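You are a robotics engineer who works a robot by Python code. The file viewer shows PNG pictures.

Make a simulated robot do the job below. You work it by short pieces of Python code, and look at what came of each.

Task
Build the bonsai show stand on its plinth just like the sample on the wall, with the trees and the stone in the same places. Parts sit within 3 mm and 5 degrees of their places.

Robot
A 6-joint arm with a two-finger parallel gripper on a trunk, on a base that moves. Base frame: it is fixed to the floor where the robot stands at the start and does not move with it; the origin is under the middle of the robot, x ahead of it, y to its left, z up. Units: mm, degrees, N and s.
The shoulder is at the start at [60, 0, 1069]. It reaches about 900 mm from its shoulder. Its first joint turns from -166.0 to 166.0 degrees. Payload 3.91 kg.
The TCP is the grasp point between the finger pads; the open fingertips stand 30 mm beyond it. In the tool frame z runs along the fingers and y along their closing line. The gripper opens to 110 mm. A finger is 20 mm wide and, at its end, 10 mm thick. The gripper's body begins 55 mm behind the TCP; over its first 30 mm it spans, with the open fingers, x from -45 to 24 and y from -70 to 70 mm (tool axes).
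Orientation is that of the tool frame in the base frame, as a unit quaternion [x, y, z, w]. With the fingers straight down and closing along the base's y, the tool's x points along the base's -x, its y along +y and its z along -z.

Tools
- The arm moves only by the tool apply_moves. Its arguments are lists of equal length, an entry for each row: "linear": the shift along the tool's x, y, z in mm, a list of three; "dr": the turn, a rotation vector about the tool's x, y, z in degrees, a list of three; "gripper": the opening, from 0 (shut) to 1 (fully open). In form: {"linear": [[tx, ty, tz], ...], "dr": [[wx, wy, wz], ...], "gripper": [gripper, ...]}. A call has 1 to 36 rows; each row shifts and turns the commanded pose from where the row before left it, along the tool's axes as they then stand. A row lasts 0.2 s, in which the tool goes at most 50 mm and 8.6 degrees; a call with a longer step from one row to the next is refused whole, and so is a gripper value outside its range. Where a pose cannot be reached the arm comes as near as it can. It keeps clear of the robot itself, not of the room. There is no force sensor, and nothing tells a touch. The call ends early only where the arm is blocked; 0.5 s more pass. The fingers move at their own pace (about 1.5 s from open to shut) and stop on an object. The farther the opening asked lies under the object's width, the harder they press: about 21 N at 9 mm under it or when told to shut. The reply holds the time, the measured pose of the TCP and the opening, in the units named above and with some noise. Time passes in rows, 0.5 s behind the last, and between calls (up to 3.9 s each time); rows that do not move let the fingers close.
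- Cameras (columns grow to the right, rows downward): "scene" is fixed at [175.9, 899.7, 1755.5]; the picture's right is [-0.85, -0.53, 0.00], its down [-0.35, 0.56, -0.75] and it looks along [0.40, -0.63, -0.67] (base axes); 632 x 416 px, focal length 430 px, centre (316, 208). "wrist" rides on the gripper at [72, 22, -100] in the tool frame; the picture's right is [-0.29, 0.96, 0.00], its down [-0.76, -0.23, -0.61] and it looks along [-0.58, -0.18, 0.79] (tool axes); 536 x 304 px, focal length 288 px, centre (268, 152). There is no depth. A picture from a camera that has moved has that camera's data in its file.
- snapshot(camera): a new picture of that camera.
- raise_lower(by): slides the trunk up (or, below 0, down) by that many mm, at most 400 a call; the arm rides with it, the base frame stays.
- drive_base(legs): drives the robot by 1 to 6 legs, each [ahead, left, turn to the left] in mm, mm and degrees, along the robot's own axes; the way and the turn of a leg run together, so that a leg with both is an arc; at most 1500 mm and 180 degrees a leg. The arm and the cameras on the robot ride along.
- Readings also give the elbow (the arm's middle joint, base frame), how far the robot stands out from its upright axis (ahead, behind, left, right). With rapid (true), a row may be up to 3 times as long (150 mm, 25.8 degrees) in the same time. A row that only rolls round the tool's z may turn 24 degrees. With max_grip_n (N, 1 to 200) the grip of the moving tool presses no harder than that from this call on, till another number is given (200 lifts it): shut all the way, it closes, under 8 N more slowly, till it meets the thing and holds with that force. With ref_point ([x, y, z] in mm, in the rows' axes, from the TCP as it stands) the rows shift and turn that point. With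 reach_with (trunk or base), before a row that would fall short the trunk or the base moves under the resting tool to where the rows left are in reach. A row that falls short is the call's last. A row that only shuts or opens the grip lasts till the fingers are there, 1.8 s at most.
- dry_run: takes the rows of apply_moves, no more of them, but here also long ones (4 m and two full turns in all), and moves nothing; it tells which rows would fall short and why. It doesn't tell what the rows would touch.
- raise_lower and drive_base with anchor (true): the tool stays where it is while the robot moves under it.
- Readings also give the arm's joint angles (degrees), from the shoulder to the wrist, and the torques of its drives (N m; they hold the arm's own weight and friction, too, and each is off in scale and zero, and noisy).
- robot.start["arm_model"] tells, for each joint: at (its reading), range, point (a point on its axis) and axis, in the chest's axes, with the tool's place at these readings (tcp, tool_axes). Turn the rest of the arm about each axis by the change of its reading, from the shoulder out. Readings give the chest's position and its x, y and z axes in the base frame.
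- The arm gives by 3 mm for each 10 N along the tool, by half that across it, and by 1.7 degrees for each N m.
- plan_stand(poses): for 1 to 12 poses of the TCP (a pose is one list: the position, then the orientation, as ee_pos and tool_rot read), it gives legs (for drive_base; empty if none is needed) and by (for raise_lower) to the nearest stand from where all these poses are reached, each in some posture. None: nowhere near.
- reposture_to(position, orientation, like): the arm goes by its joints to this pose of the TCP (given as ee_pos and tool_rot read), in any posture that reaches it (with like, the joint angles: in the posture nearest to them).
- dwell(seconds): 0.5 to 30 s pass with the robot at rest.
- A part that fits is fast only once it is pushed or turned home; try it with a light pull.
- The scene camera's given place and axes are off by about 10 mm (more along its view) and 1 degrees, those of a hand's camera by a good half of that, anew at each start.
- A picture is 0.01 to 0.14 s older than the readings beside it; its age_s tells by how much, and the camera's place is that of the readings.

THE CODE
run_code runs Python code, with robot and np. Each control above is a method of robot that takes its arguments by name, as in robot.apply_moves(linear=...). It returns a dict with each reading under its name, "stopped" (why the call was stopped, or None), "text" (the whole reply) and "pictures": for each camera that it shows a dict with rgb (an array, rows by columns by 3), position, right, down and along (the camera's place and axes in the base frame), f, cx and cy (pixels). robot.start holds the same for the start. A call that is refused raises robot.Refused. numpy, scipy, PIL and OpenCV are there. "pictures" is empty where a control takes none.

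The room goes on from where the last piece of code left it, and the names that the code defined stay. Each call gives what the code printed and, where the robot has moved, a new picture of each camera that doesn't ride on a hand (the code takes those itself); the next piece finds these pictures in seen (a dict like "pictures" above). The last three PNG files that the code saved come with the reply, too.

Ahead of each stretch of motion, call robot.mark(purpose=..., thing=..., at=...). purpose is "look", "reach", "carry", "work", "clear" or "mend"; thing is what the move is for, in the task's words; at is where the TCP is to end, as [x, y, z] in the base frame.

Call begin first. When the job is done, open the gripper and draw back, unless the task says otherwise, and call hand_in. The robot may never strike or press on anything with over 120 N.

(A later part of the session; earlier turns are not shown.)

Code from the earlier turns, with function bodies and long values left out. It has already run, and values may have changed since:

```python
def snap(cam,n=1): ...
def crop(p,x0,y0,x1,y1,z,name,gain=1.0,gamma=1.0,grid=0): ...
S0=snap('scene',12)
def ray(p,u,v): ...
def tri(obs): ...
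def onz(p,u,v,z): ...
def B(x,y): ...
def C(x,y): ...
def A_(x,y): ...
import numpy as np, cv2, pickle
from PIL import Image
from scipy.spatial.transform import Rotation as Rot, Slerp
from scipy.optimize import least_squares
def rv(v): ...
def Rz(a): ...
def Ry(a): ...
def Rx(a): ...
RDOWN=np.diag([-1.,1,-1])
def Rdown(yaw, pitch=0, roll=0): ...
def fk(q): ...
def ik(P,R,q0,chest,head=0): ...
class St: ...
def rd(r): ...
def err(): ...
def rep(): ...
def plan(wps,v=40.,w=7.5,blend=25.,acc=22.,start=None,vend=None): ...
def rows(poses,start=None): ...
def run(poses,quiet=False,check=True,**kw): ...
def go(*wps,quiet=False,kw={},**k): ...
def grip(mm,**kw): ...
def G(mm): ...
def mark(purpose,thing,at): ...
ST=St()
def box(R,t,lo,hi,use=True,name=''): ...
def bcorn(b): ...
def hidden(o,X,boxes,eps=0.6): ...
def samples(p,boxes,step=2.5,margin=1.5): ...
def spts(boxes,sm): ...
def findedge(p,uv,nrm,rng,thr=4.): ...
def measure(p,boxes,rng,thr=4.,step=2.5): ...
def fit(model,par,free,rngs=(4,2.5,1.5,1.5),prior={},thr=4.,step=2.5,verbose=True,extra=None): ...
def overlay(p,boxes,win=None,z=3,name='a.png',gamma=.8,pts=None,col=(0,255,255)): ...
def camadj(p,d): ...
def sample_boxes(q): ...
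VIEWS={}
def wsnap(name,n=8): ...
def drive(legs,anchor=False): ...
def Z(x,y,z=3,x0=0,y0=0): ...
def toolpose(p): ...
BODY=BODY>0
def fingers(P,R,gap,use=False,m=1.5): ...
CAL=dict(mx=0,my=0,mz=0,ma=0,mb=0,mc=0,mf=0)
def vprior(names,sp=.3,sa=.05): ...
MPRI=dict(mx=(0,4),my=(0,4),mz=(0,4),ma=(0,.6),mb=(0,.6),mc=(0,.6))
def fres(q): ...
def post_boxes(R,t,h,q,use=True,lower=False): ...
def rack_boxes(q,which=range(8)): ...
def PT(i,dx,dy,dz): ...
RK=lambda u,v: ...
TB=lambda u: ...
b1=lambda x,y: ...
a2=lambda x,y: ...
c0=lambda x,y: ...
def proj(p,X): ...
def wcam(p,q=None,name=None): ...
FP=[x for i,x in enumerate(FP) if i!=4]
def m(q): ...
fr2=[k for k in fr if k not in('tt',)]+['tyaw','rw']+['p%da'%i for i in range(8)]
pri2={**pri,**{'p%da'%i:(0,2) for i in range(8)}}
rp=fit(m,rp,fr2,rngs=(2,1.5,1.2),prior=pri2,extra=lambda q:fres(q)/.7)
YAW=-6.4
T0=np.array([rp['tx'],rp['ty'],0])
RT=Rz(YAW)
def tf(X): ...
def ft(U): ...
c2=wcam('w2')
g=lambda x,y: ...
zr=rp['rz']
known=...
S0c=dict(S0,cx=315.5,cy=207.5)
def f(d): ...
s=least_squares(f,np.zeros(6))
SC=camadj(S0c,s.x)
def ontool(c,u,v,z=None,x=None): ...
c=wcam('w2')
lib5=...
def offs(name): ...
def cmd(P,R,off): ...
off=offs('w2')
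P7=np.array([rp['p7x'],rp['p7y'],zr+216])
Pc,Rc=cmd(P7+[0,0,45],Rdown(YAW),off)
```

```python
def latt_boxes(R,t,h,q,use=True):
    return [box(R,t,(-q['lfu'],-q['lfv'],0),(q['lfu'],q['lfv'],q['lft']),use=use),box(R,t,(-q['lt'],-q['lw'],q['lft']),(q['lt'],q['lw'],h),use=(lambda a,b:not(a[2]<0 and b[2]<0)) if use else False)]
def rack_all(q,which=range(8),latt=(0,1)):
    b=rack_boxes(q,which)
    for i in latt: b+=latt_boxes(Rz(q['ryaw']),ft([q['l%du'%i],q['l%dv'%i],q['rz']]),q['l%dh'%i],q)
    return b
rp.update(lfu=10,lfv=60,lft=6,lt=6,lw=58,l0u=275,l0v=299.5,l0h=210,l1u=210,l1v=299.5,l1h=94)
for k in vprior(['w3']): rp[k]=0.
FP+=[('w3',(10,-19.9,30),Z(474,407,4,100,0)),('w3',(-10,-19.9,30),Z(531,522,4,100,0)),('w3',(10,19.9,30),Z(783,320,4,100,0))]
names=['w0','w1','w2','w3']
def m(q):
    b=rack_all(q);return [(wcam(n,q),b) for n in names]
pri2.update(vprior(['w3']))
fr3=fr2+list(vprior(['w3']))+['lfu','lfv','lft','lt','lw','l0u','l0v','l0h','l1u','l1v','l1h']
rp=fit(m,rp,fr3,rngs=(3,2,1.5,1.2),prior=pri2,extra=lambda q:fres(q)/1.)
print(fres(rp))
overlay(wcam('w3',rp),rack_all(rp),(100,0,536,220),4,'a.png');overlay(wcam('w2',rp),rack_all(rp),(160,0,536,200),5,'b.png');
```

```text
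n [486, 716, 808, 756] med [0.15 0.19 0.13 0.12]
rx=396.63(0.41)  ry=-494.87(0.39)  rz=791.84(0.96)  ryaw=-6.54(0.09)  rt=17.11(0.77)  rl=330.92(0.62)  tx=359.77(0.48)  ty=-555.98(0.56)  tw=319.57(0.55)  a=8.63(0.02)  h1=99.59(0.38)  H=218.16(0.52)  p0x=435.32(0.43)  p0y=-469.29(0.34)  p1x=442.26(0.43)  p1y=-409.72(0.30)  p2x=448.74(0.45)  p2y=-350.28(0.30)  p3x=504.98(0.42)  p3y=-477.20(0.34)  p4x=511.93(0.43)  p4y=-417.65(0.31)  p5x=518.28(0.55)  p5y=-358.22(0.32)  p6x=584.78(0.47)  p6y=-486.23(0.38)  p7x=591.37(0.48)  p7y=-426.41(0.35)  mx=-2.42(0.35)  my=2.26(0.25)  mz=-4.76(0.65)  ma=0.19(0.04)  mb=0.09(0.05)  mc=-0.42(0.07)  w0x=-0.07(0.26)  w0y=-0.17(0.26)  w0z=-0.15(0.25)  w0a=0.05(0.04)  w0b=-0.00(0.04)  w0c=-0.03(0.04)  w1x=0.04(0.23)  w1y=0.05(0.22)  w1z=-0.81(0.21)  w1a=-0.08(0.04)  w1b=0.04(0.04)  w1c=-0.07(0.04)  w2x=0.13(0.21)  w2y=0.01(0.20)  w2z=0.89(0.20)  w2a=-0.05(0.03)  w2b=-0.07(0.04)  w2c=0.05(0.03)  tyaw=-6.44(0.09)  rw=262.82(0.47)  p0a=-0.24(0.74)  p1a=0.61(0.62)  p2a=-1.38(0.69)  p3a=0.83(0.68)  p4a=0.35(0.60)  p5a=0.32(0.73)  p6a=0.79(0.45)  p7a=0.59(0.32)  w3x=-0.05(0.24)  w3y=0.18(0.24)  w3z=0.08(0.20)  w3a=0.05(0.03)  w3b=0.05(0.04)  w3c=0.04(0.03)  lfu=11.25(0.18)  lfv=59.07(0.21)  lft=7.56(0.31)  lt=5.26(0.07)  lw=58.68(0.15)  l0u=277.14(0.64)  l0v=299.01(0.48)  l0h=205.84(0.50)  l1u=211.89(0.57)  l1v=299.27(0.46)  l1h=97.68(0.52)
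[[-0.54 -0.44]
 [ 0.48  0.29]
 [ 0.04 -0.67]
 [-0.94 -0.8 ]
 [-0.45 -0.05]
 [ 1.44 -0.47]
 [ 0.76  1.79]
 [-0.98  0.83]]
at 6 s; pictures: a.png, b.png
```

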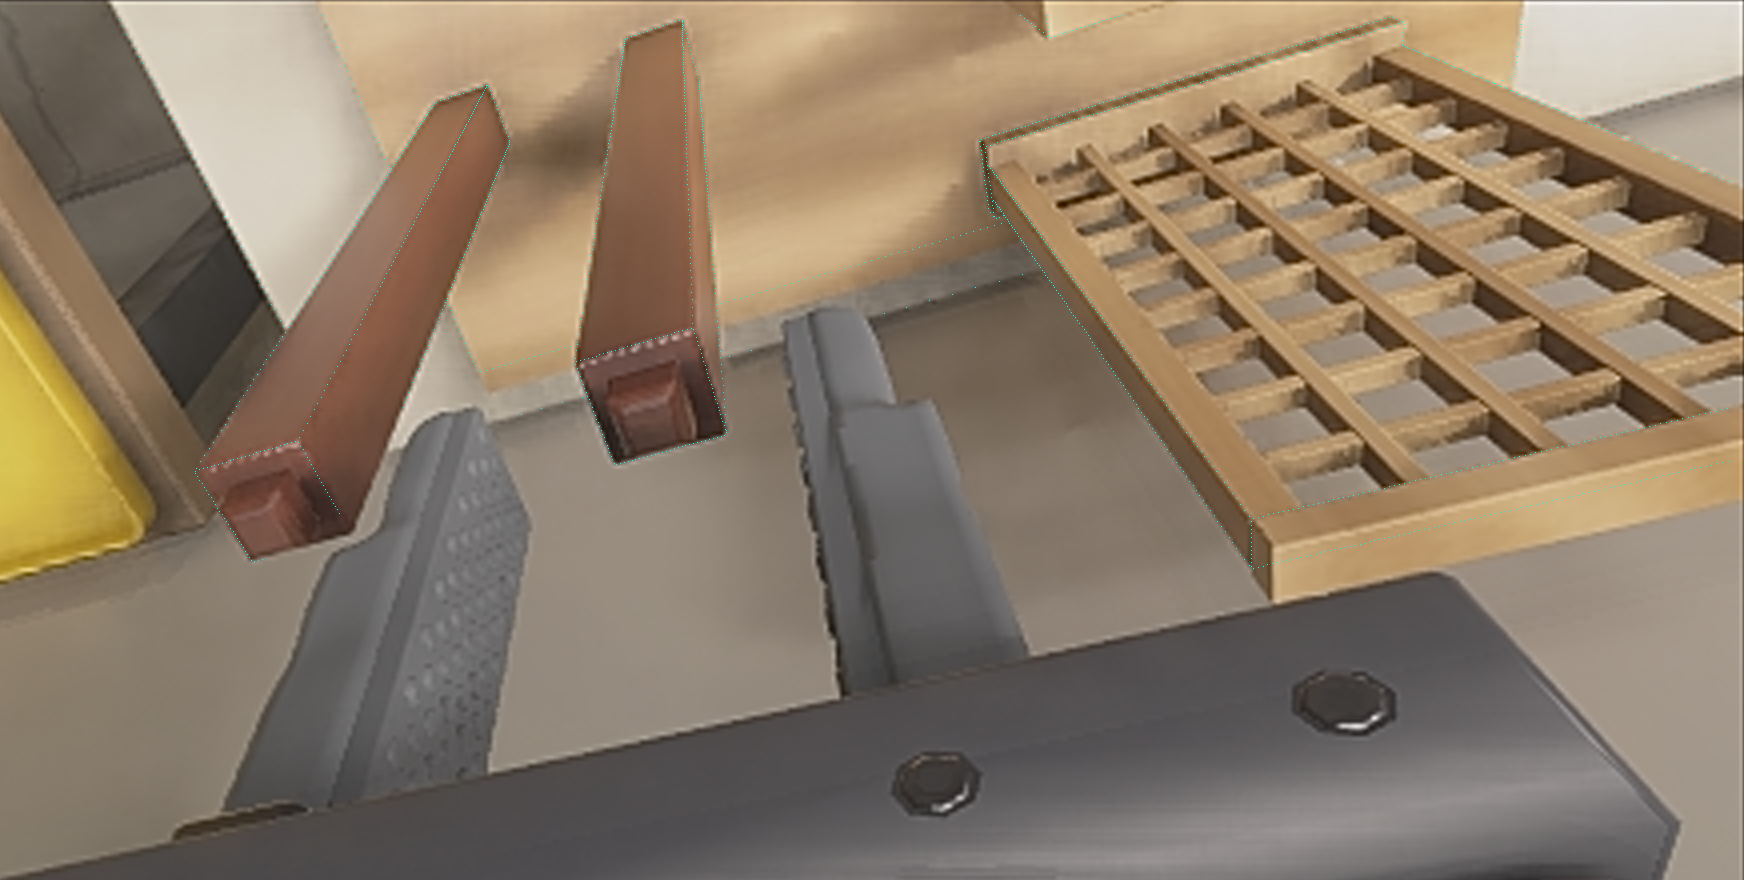

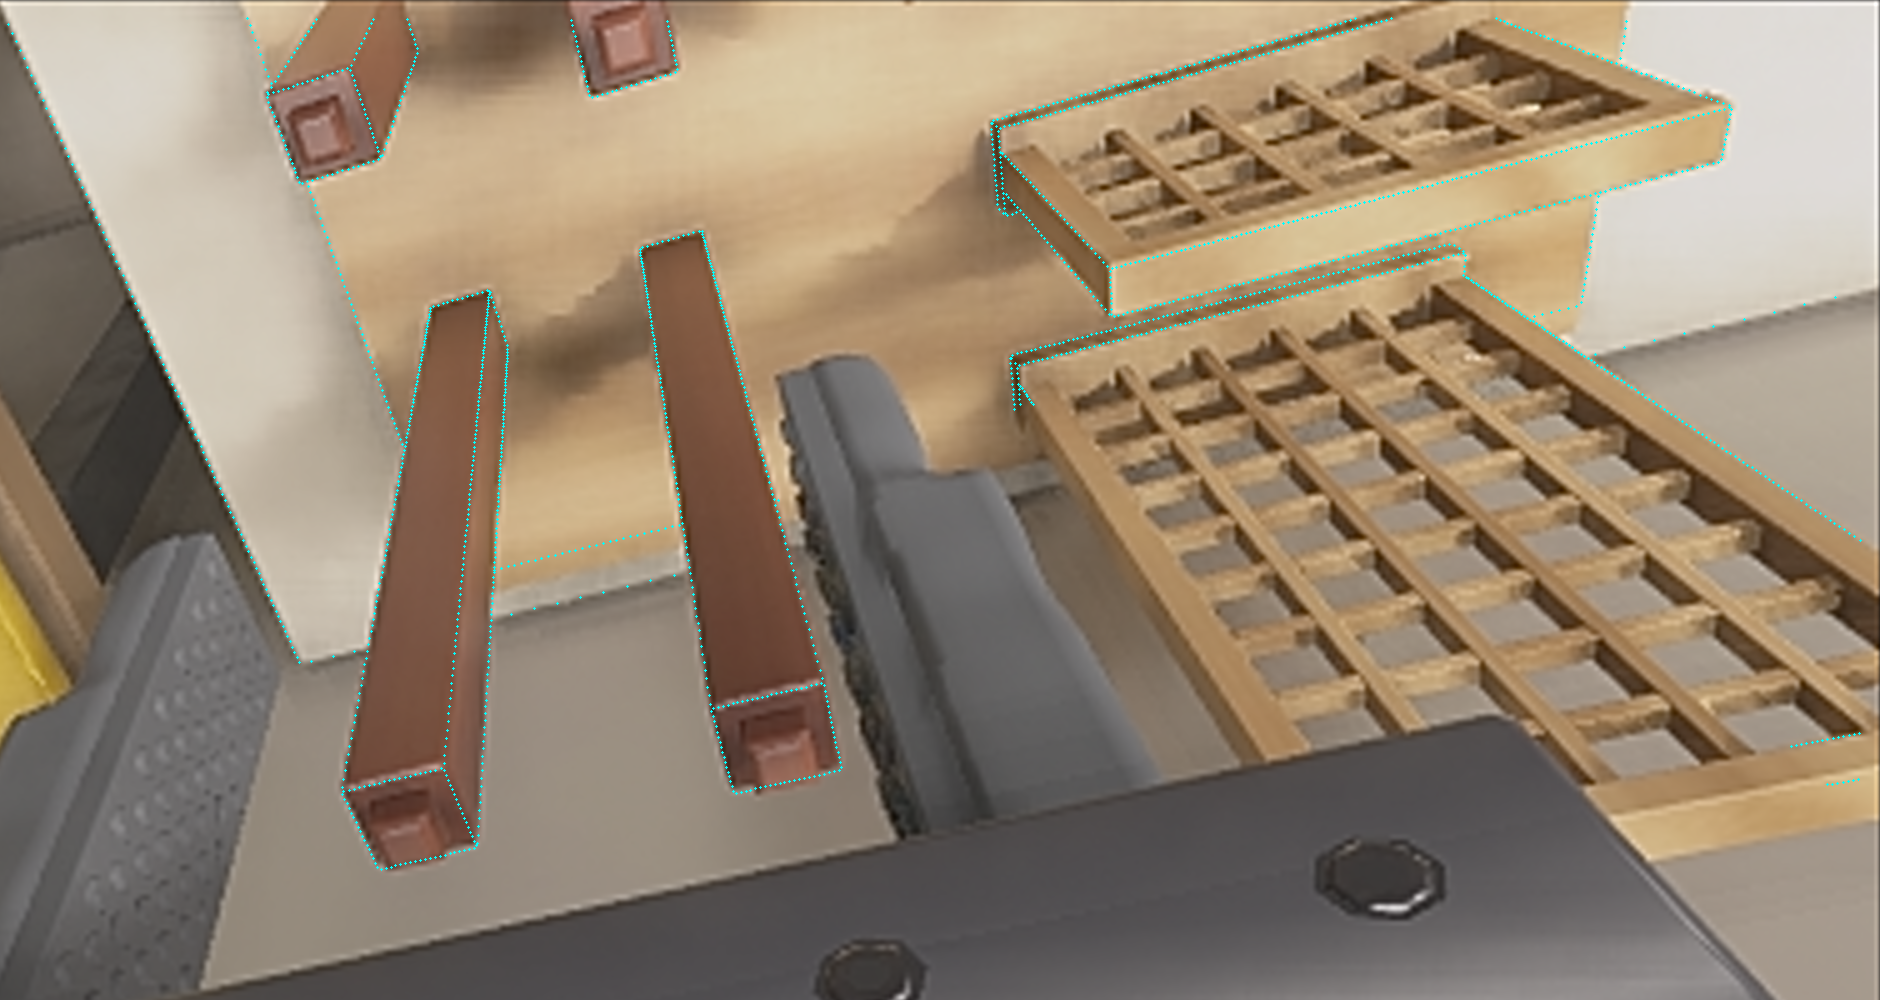

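```python
rp['l0h']=215;rp['rw']=268
def setcal(q):
    for k in q:
        if k in MPRI or (k[:-1] in VIEWS and k[-1] in 'xyzabc'): CAL[k]=q[k]
setcal(rp);YAW=-6.45
off=offs('w3');zr=rp['rz']
Pc,Rc=cmd([rp['p7x'],rp['p7y'],zr+198],Rdown(YAW),off)
go((Pc,Rc,G(30)),v=25)
grip(0)
p=wsnap('w4');print(offs('w4')[0],np.degrees(Rot.from_matrix(offs('w4')[1]).as_rotvec()))
overlay(wcam('w4'),rack_all(rp),(100,0,536,220),4,'a.png');
```

```text
t 7.3 P [ 590.4 -424.7  991.8] meas-cmd [0.04 1.62 1.15] [-0.04  0.19  0.06] gap 29.5 q [ 33.5  49.7   0.   57.8  -0.2  72.4 -27.1] stopped None
t 7.8 P [ 589.9 -424.8  992. ] meas-cmd [-0.46  1.52  1.35] [-0.03  0.31  0.06] gap 17.8 q [ 33.6  49.7   0.   57.9  -0.2  72.5 -27.2] stopped None
[-0.08  1.28  1.36] [0.01 0.25 0.03]
at 8 s; pictures: scene, a.png
```

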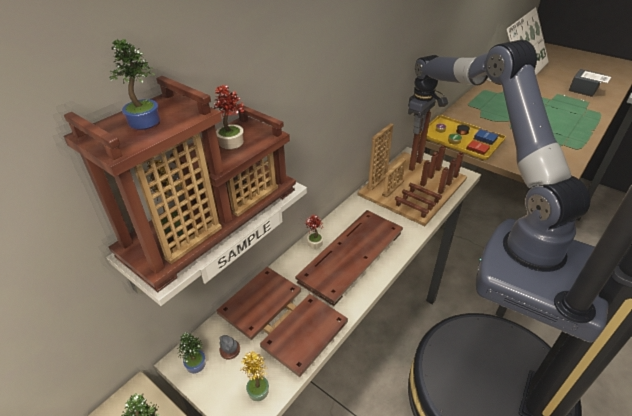

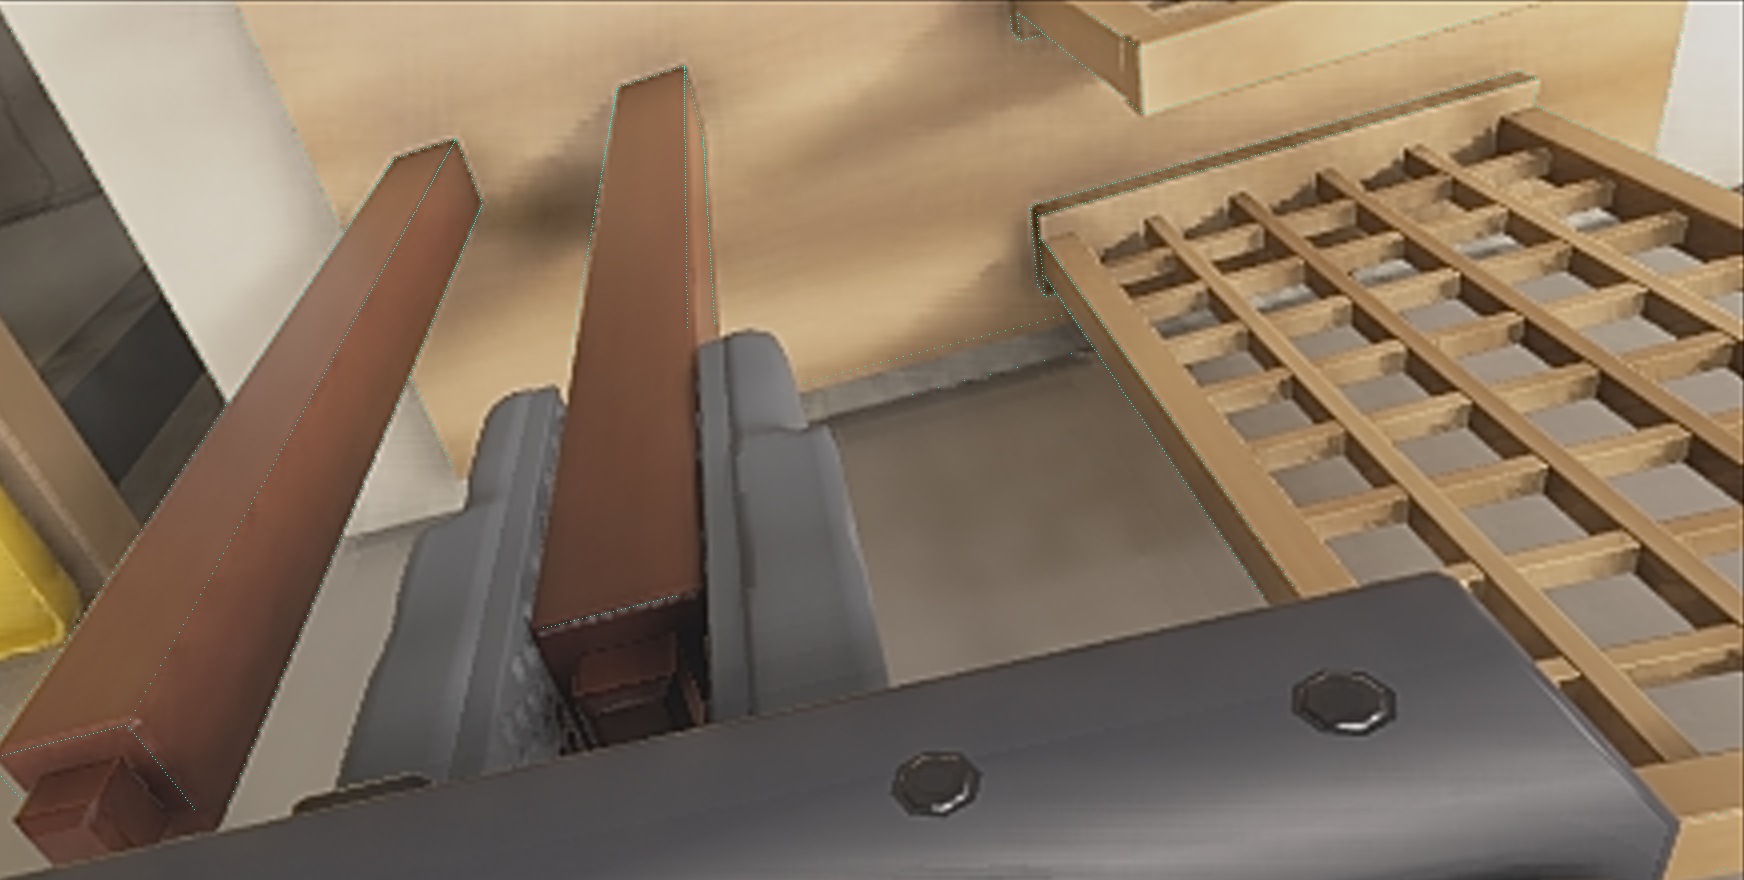

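```python
def simcam(P,R,gap=18):
    p=dict(rgb=np.zeros((304,536,3)),f=287.8,cx=268.,cy=152.,gap=gap,T=(np.array(P,float),R));return wcam(p)
TOP=lambda a,b:a[2]>0 and b[2]>0
pl=dict(pu=144,pv=647,pz=805,pyaw=YAW,pw=68,pl=184,pt=14,hu=48,hv=160,hs=5.5,su=48,sv=80,sl=40,sw=2.5)
def pframe(q): return Rz(q['pyaw']),ft([q['pu'],q['pv'],q['pz']])
def hole(q,i,j): R,t=pframe(q);return t+R@[i*q['hu'],j*q['hv'],0]
def plinth_boxes(q):
    R,t=pframe(q);bs=[box(R,t,(-q['pw'],-q['pl'],-q['pt']),(q['pw'],q['pl'],0),use=TOP)];s=q['hs']
    for i in(-1,1):
        for j in(-1,0,1): bs.append(box(R,hole(q,i,j),(-s,-s,0),(s,s,.02),use=TOP))
    for j in(-1,1): bs.append(box(R,t+R@[q['su'],j*q['sv'],0],(-q['sw'],-q['sl'],0),(q['sw'],q['sl'],.02),use=TOP))
    return bs
ims=[]
for U in[(192,487,1085),(150,470,1100),(120,470,1110),(192,487,1030)]:
    c=simcam(ft(U),Rdown(YAW));c['rgb'][BODY]=60
    ims.append(overlay(c,plinth_boxes(pl)+[box(c['R'],c['P'],(-9,-9,-20),(9,9,200))],None,2,None))
Image.fromarray(np.vstack([np.hstack(ims[:2]),np.hstack(ims[2:])])).save('a.png')
overlay(wcam('w0'),plinth_boxes(pl),(400,50,536,200),8,'b.png');
```

```text
at 8 s; pictures: b.png
```

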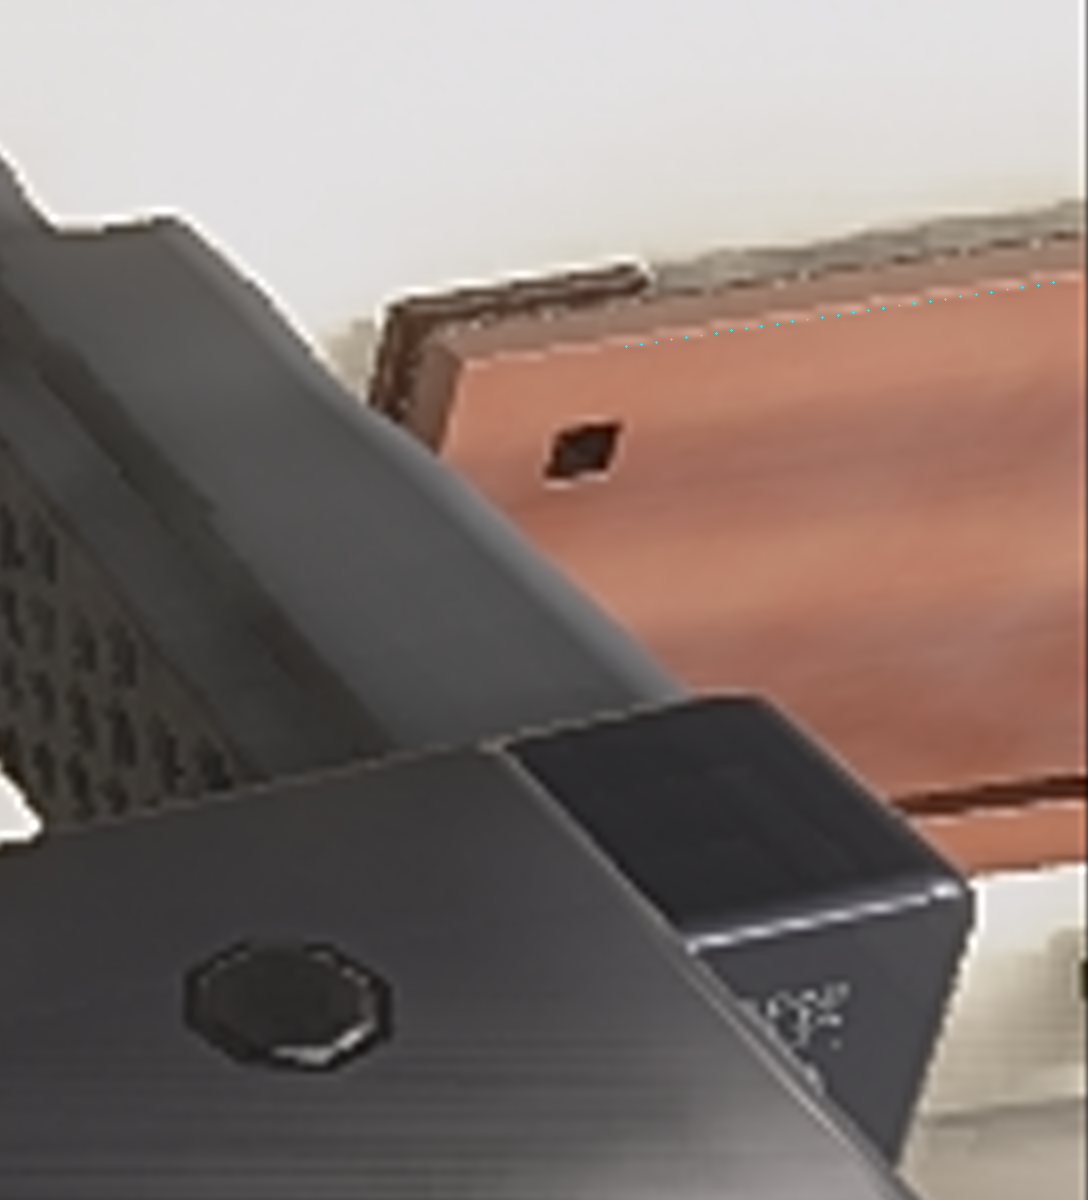

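```python
mark('carry','long post',ft([192,487,1003]))
P=ST.Pc.copy()
go((P+[0,0,25],None,0,14),(P+[0,0,125],None,0),(ft([160,300,1135]),None,0),(ft([118,440,1105]),None,0),blend=45)
p=wsnap('w5');print(offs('w5')[0],np.degrees(Rot.from_matrix(offs('w5')[1]).as_rotvec()))
c=wcam('w5');overlay(c,plinth_boxes(pl)+[box(c['R'],c['P'],(-9,-9,-18),(9,9,200))],(100,0,536,220),4,'a.png');
```

```text
t 11.2 P [ 522.1 -128.8 1104.7] meas-cmd [-3.58  2.22 -0.3 ] [-0.04  0.19  0.06] gap 17.7 q [ 2.7 19.1  0.  85.3 -0.1 75.7  3.6] stopped None
[-2.77  1.9   0.16] [-0.08  0.13  0.12]
at 11 s; pictures: scene, a.png
```

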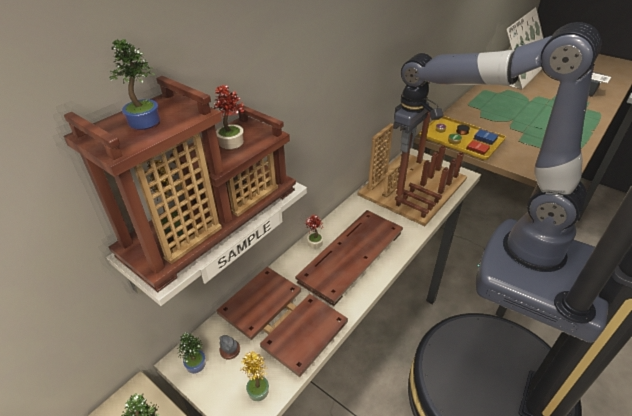

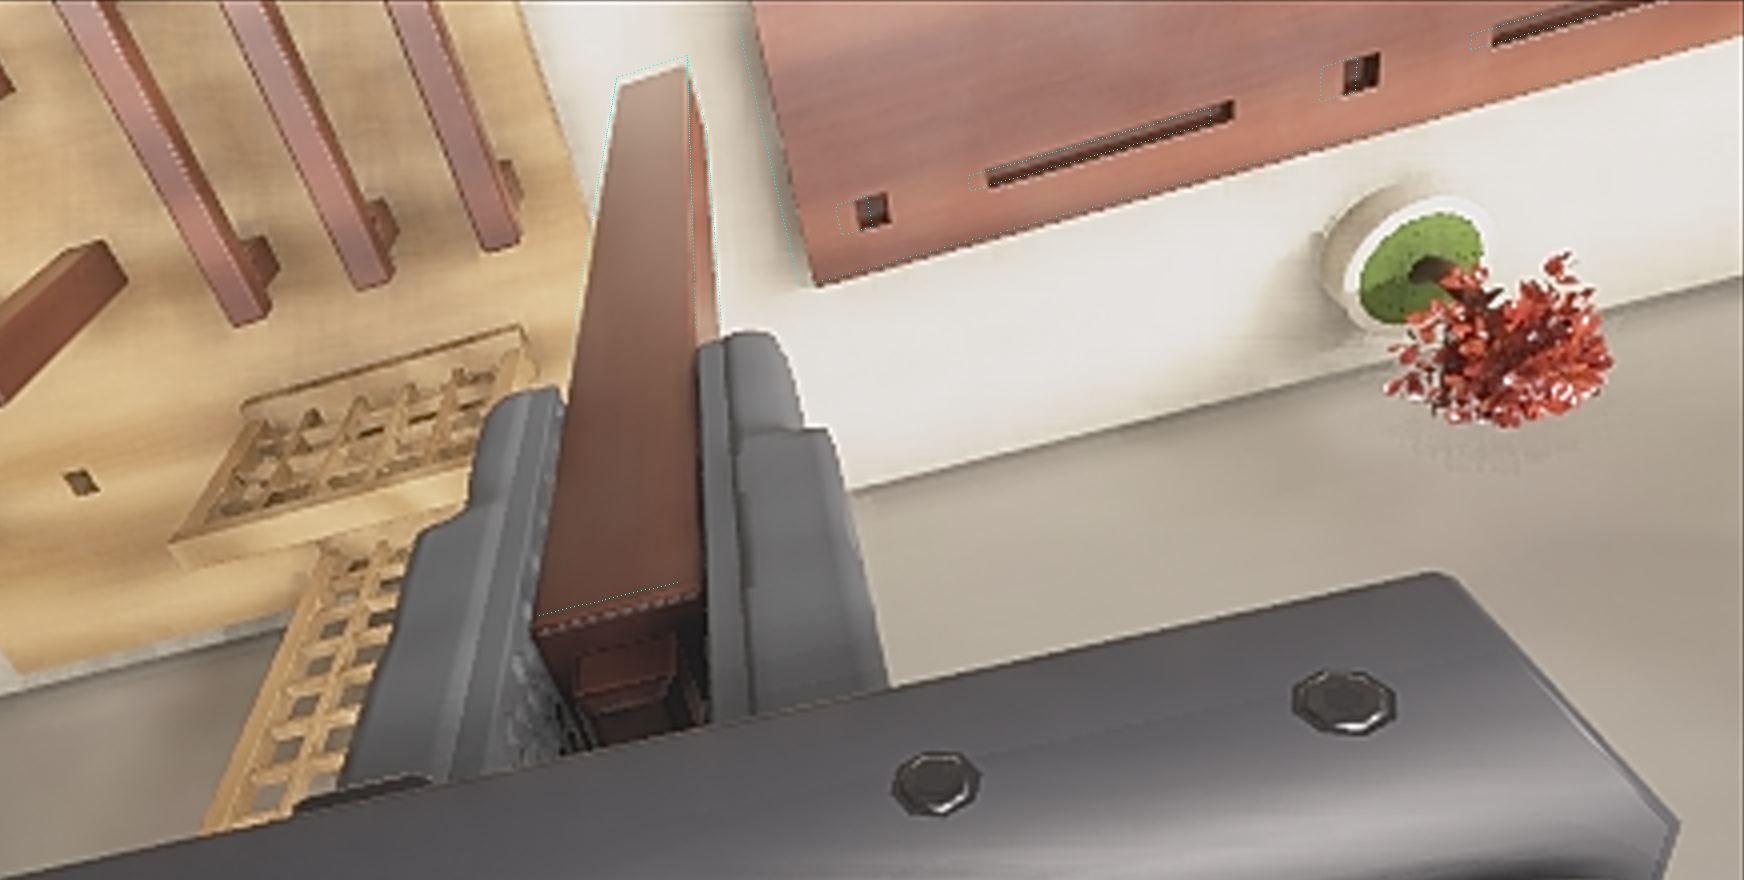

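```python
for k,v in pl.items(): rp.setdefault(k,v)
rp['pv']=654;rp['pu']=144.5
SK=['sx','sy','sz','sa','sb','sc'];rp.update(zip(SK,s.x)) if len(s.x)==6 else None
SPRI=dict(zip(SK,[(0,12)]*3+[(0,1)]*3))
def scam(q,p=None): 
    c=camadj(dict(p or S0,cx=315.5,cy=207.5),[q[k] for k in SK]);return c
for k in vprior(['w4','w5']): rp[k]=0.
pri2.update(vprior(['w4','w5']));pri2.update(SPRI)
def held_post(c,q,h,pre='g'):
    # bottom shoulder centre in tool frame (gx,gy,gz); tilts ga (about x), gb (about y), gc
    Rh=rv([q[pre+'a'],q[pre+'b'],q[pre+'c']]);t=np.array([q[pre+'x'],q[pre+'y'],q[pre+'z']])
    R=c['R']@Rh@RDOWN;return post_boxes(R,c['P']+c['R']@t,h,q)
rp.update(gx=-1,gy=0,gz=200,ga=0,gb=0,gc=0)
# rails in the rack
def rail_boxes(R,t,q,use=True):
    bs=[box(R,t,(-q['ral'],-q['raw'],q['ra0']),(q['ral'],q['raw'],q['ra1']),use=use)]
    for u in(-1,1): bs.append(box(R,t,(u*q['hu']-q['raf'],-q['rag'],0),(u*q['hu']+q['raf'],q['rag'],q['ra0']),use=use))
    return bs
c1=wcam('w1');c5=wcam('w5')
print('rail feet',[tf(onz(c1,*g(*x),zr)) for x in[(1130,187),(1320,152),(1518,118),(1450,470)]])
for z in(818,822,826): print(z,[tf(onz(c1,*g(*x),z)) for x in[(1175,188),(1232,180),(1390,152),(1447,144),(1603,112),(1668,104),(1503,578),(1545,570)]],[tf(onz(c5,*Z(*x,4,100,0),z)) for x in[(233,327),(268,317),(360,292),(390,284),(483,252),(520,243)]])
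print([tf(onz(c5,*Z(*x,4,100,0),805)) for x in[(872,210),(1362,73),(817,287)]], tf(onz(c5,*Z(82,482,4,100,0),zr)),tf([rp['p7x'],rp['p7y'],0]))
```

```text
rail feet [array([ 47.34, 265.53, 791.84]), array([ 46.78, 311.91, 791.84]), array([ 46.83, 358.97, 791.84]), array([143.74, 361.73, 791.84])]
818 [array([ 40.52, 267.24, 818.  ]), array([ 40.94, 280.35, 818.  ]), array([ 40.74, 316.02, 818.  ]), array([ 41.16, 328.77, 818.  ]), array([ 39.96, 362.68, 818.  ]), array([ 40.69, 376.88, 818.  ]), array([165.58, 367.72, 818.  ]), array([164.87, 378.73, 818.  ])] [array([164.42, 263.39, 818.  ]), array([164.51, 277.42, 818.  ]), array([165.19, 313.32, 818.  ]), array([165.46, 324.78, 818.  ]), array([163.89, 360.63, 818.  ]), array([164.51, 374.08, 818.  ])]
822 [array([ 39.14, 265.77, 822.  ]), array([ 39.56, 278.74, 822.  ]), array([ 39.36, 314.  , 822.  ]), array([ 39.77, 326.61, 822.  ]), array([ 38.59, 360.14, 822.  ]), array([ 39.3 , 374.18, 822.  ]), array([162.79, 365.12, 822.  ]), array([162.09, 376.  , 822.  ])] [array([163.21, 265.46, 822.  ]), array([163.3 , 279.34, 822.  ]), array([163.97, 314.87, 822.  ]), array([164.23, 326.22, 822.  ]), array([162.69, 361.7 , 822.  ]), array([163.29, 375.02, 822.  ])]
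826 [array([ 37.76, 264.3 , 826.  ]), array([ 38.17, 277.12, 826.  ]), array([ 37.98, 311.98, 826.  ]), array([ 38.38, 324.45, 826.  ]), array([ 37.21, 357.59, 826.  ]), array([ 37.92, 371.48, 826.  ]), array([160.  , 362.52, 826.  ]), array([159.31, 373.28, 826.  ])] [array([162.  , 267.52, 826.  ]), array([162.09, 281.26, 826.  ]), array([162.75, 316.43, 826.  ]), array([163.01, 327.66, 826.  ]), array([161.48, 362.78, 826.  ]), array([162.08, 375.95, 826.  ])]
[array([191.77, 493.45, 805.  ]), array([192.27, 654.37, 805.  ]), array([213.78, 469.23, 805.  ])] [216.7  153.65 791.84] [216.22 153.77   0.  ]
at 11 s; pictures: none, as the robot has not moved
```

```python
rp.update(ral=62,raw=6.3,ra0=20,ra1=30,raf=7,rag=7,r0u=101,r0v=272.5,r1u=101,r1v=320.5,r2u=101,r2v=368,pv=654,pu=144)
def rack_all(q,which=range(8),latt=(0,1),rails=(0,1,2)):
    b=rack_boxes(q,which)
    for i in latt: b+=latt_boxes(Rz(q['ryaw']),ft([q['l%du'%i],q['l%dv'%i],q['rz']]),q['l%dh'%i],q)
    for i in rails: b+=rail_boxes(Rz(q['ryaw']),ft([q['r%du'%i],q['r%dv'%i],q['rz']]),q)
    return b
def m(q):
    b=rack_all(q)+plinth_boxes(q);b2=rack_all(q,range(7))+plinth_boxes(q);out=[(wcam(n,q),b) for n in['w0','w1','w2','w3']]
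    for n in['w4','w5']:
        c=wcam(n,q);out.append((c,b2+held_post(c,q,q['H'])))
    out.append((scam(q),[x for x in b if x['h'][0]>50 and x['h'][1]>50]+[dict(x,use=False) for x in b if x['h'][2]>3]+plinth_boxes(q)[1:]))
    return out
# scene camera first
rp=fit(lambda q:m(q)[-1:],rp,SK,rngs=(3,2),prior=SPRI)
fr4=fr3+list(vprior(['w4','w5']))+SK+['ral','raw','ra0','ra1','raf','rag','r0u','r0v','r1u','r1v','r2u','r2v']+list(pl)+['gx','gy','ga','gb','gc']
fr4.remove('pt')
import time;t0=time.time()
rp=fit(m,rp,fr4,rngs=(2.5,1.5,1.2),prior=pri2,extra=lambda q:fres(q)/1.);print(time.time()-t0)
o=m(rp);overlay(*o[5],(0,0,536,220),3.5,'a.png');overlay(*o[4],(100,0,536,220),4,'b.png');overlay(*o[6],(280,100,490,320),6,'c.png');
```

```text
n [482] med [0.13]
sx=0.87(1.71)  sy=-2.32(1.10)  sz=-9.31(2.68)  sa=-0.69(0.07)  sb=-1.26(0.12)  sc=0.04(0.04)
n [747, 892, 803, 750, 867, 1529, 476] med [0.18 0.16 0.14 0.14 0.12 0.11 0.1 ]
rx=397.41(0.34)  ry=-494.98(0.30)  rz=791.52(0.53)  ryaw=-6.49(0.06)  rt=16.90(0.30)  rl=330.25(0.30)  tx=360.14(0.39)  ty=-555.72(0.37)  tw=319.42(0.29)  a=8.64(0.01)  h1=99.62(0.22)  H=217.14(0.25)  p0x=435.77(0.34)  p0y=-469.23(0.28)  p1x=442.65(0.32)  p1y=-409.58(0.27)  p2x=449.51(0.32)  p2y=-350.02(0.27)  p3x=505.34(0.33)  p3y=-477.11(0.28)  p4x=512.10(0.32)  p4y=-417.52(0.27)  p5x=518.84(0.32)  p5y=-358.00(0.27)  p6x=585.05(0.33)  p6y=-486.22(0.29)  p7x=591.87(0.33)  p7y=-426.48(0.27)  mx=-2.50(0.29)  my=2.12(0.22)  mz=-4.24(0.49)  ma=0.16(0.03)  mb=0.13(0.04)  mc=-0.38(0.05)  w0x=0.02(0.22)  w0y=-0.15(0.22)  w0z=-0.11(0.21)  w0a=0.03(0.03)  w0b=-0.01(0.04)  w0c=-0.02(0.03)  w1x=-0.20(0.21)  w1y=-0.25(0.20)  w1z=0.15(0.19)  w1a=0.02(0.03)  w1b=0.01(0.04)  w1c=-0.07(0.03)  w2x=0.24(0.17)  w2y=0.10(0.16)  w2z=0.48(0.17)  w2a=-0.10(0.03)  w2b=-0.07(0.03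)  w2c=0.04(0.03)  tyaw=-6.46(0.05)  rw=270.43(0.23)  p0a=0.22(0.68)  p1a=0.39(0.44)  p2a=0.74(0.46)  p3a=0.58(0.50)  p4a=0.05(0.48)  p5a=0.32(0.53)  p6a=1.18(0.32)  p7a=0.53(0.31)  w3x=0.01(0.17)  w3y=0.34(0.17)  w3z=-0.13(0.17)  w3a=-0.01(0.03)  w3b=0.05(0.03)  w3c=0.01(0.03)  lfu=11.23(0.09)  lfv=58.80(0.12)  lft=7.83(0.21)  lt=5.69(0.04)  lw=58.16(0.08)  l0u=277.45(0.36)  l0v=298.68(0.31)  l0h=214.42(0.28)  l1u=212.26(0.35)  l1v=298.87(0.30)  l1h=96.26(0.29)  w4x=0.07(0.17)  w4y=-0.09(0.17)  w4z=-0.07(0.16)  w4a=-0.02(0.03)  w4b=0.01(0.03)  w4c=0.04(0.03)  w5x=-0.03(0.25)  w5y=0.18(0.23)  w5z=-0.30(0.22)  w5a=0.02(0.03)  w5b=0.03(0.03)  w5c=-0.02(0.03)  sx=6.32(2.28)  sy=-1.74(1.77)  sz=3.92(2.99)  sa=-0.41(0.09)  sb=-0.81(0.13)  sc=0.10(0.07)  ral=61.50(0.14)  raw=6.48(0.05)  ra0=20.69(0.24)  ra1=31.69(0.22)  raf=6.69(0.13)  rag=6.57(0.13)  r0u=101.59(0.36)  r0v=272.92(0.26)  r1u=101.71(0.38)  r1v=320.96(0.27)  r2u=101.76(0.39)  r2v=368.97(0.28)  pu=144.24(0.58)  pv=654.28(0.49)  pz=804.69(0.65)  pyaw=-6.45(0.06)  pw=70.11(0.18)  pl=184.94(0.32)  hu=48.06(0.13)  hv=160.45(0.56)  hs=5.48(0.22)  su=48.16(0.22)  sv=80.12(0.62)  sl=40.60(0.58)  sw=3.49(0.12)  gx=-1.84(0.27)  gy=-0.19(0.22)  ga=-0.14(0.06)  gb=0.11(0.08)  gc=-0.49(0.34)
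40.331517696380615
at 11 s; pictures: a.png, b.png, c.png
```

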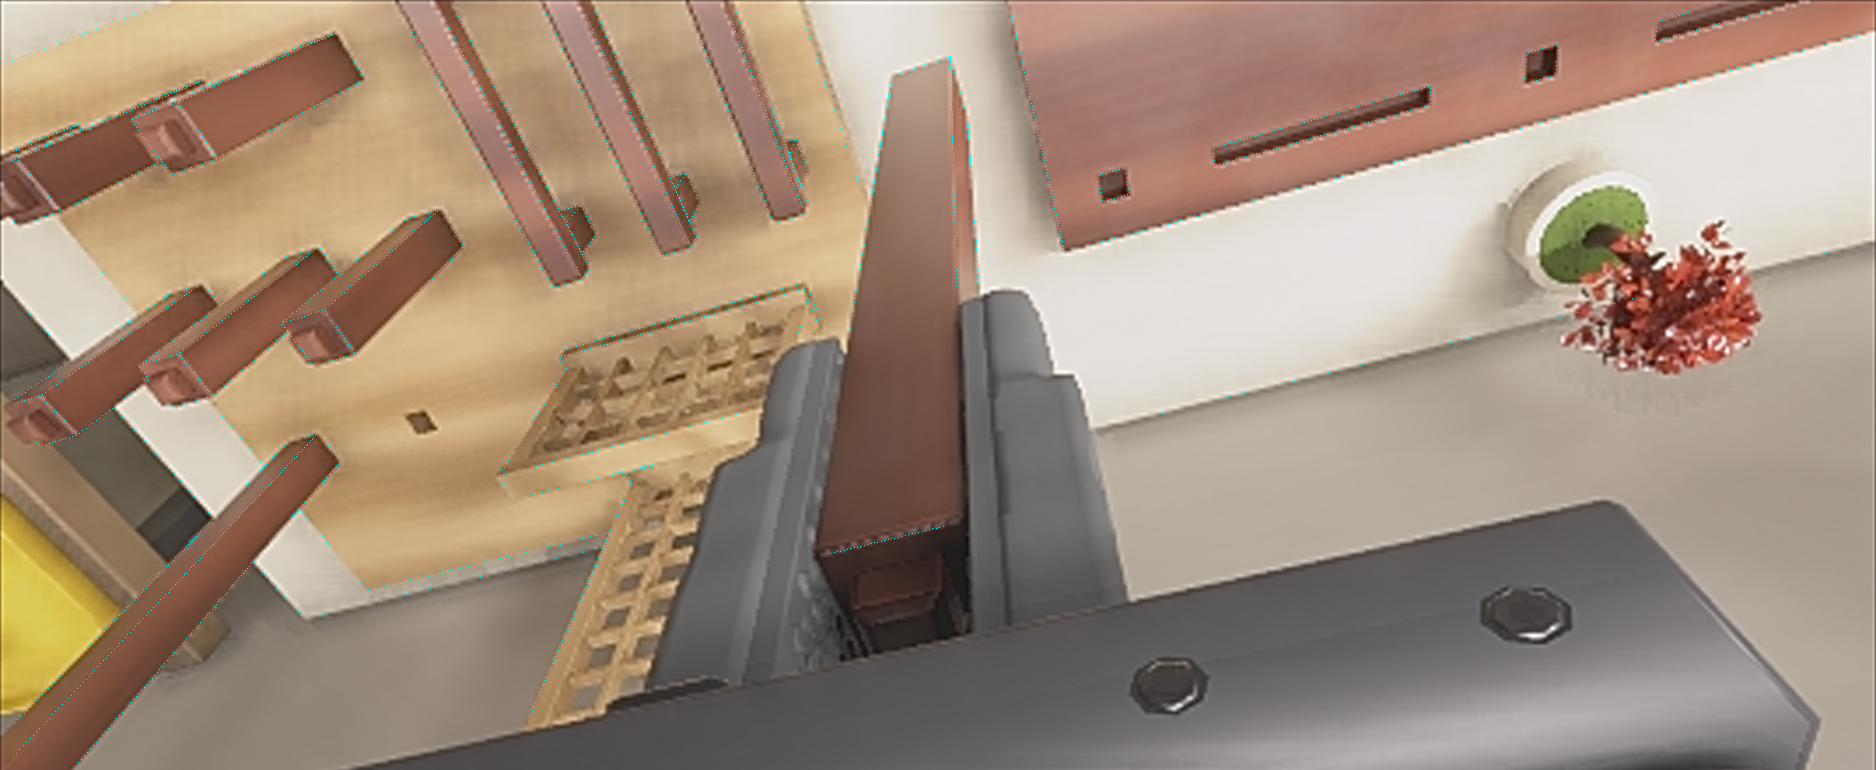

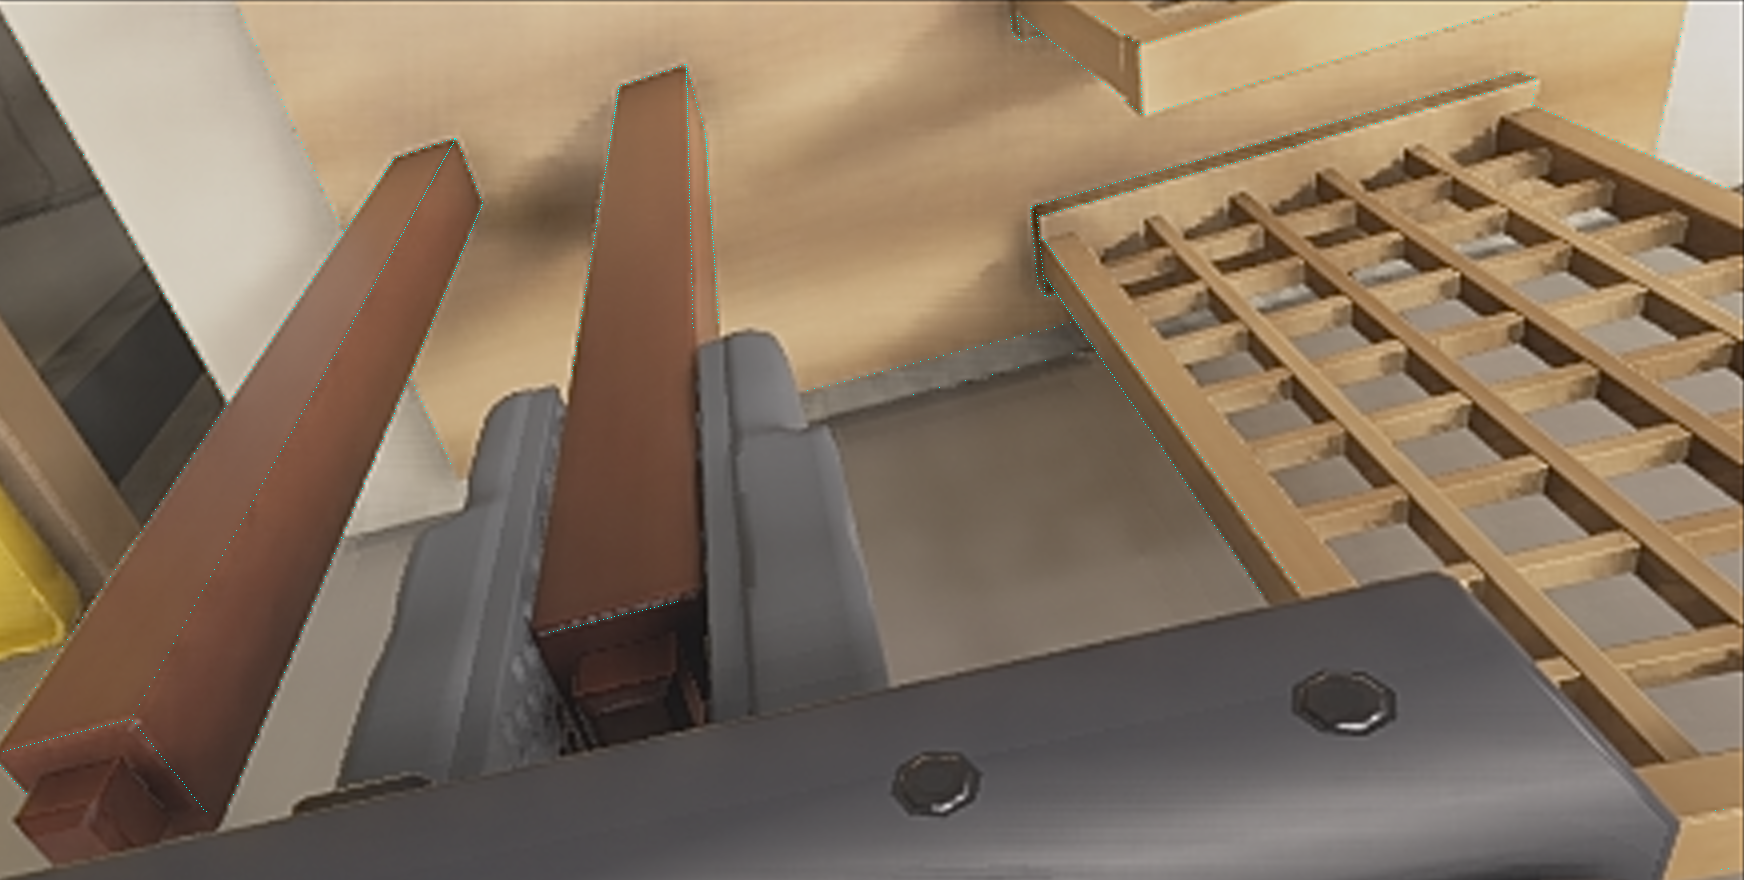

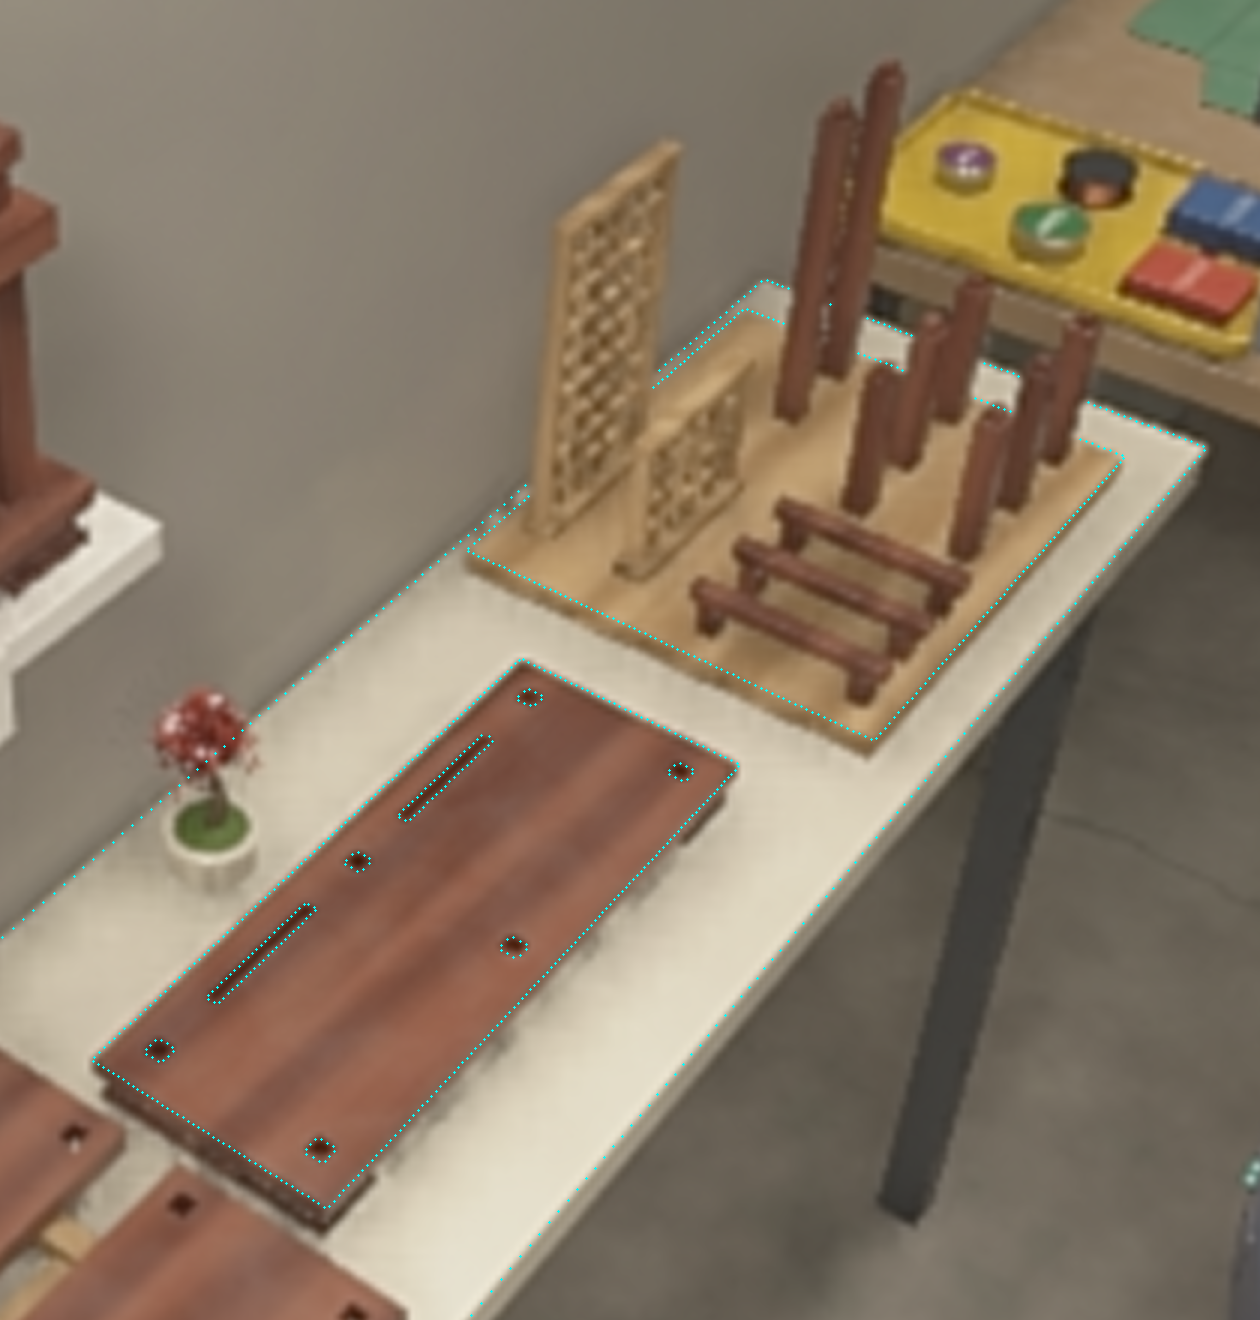

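```python
setcal(rp)
rp.update(hu=48,hv=160,su=48,sv=80,pw=70,pl=185,pv=654.1)
def toolfor(Rh,th,Rw,Pw):
    R=Rw@Rh.T;return np.array(Pw,float)-R@th,R
def inhand(q,pre='g'): return rv([q[pre+'a'],q[pre+'b'],q[pre+'c']])@RDOWN,np.array([q[pre+'x'],q[pre+'y'],q[pre+'z']])
rp['gc']=0
H1=hole(rp,1,-1);off=offs('w5')
Pt,Rt=toolfor(*inhand(rp),Rz(YAW),H1+[0,0,24])
Pc,Rc=cmd(Pt,Rt,off)
mark('carry','long post',Pt-[0,0,24])
go((Pc+[0,0,45],Rc,0),(Pc,Rc,0,16),v=35)
p=wsnap('w6');print(offs('w6')[0],np.degrees(Rot.from_matrix(offs('w6')[1]).as_rotvec()))
def locfit(name,world,held,q,free,pri={},rngs=(2.5,1.5,1.2),sp=.4,sa=.06,**k):
    q=dict(q);vp=vprior([name],sp,sa)
    for kk in vp: q.setdefault(kk,0.)
    def mm(q):
        c=wcam(name,q);return [(c,world(q)+(held(c,q) if held else []))]
    q=fit(mm,q,list(vp)+list(free),rngs=rngs,prior={**vp,**pri},**k)
    for kk in vp: CAL[kk]=q[kk]
    return q,mm(q)[0]
table=lambda q:[rack_boxes(q,[])[1]]
q,o=locfit('w6',lambda q:rack_all(q,range(7))+plinth_boxes(q),lambda c,q:held_post(c,q,q['H']),rp,['gx','gy','ga','gb'])
c=o[0];Rh,th=inhand(q);print('bottom-hole',RT.T@(c['P']+c['R']@th-H1),np.degrees(Rot.from_matrix(c['R']@Rh@RT.T).as_rotvec()))
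overlay(*o,(100,0,536,220),4,'a.png');
```

```text
t 13.0 P [ 605.4  -84.4 1027.8] meas-cmd [-0.62  2.3  -1.03] [0.19 0.13 0.25] gap 17.7 q [-2.9 35.6  0.  75.4  0.1 68.8  9.2] stopped None
[-0.11  2.46 -0.12] [0.16 0.04 0.19]
n [1133] med [0.17]
w6x=-0.60(0.11)  w6y=0.81(0.10)  w6z=0.22(0.16)  w6a=0.02(0.02)  w6b=0.04(0.02)  w6c=0.12(0.01)  gx=-1.76(0.17)  gy=-0.34(0.11)  ga=-0.07(0.06)  gb=0.12(0.05)
bottom-hole [ 2.04  2.18 24.24] [ 0.18 -0.06  0.15]
at 13 s; pictures: scene, a.png
```

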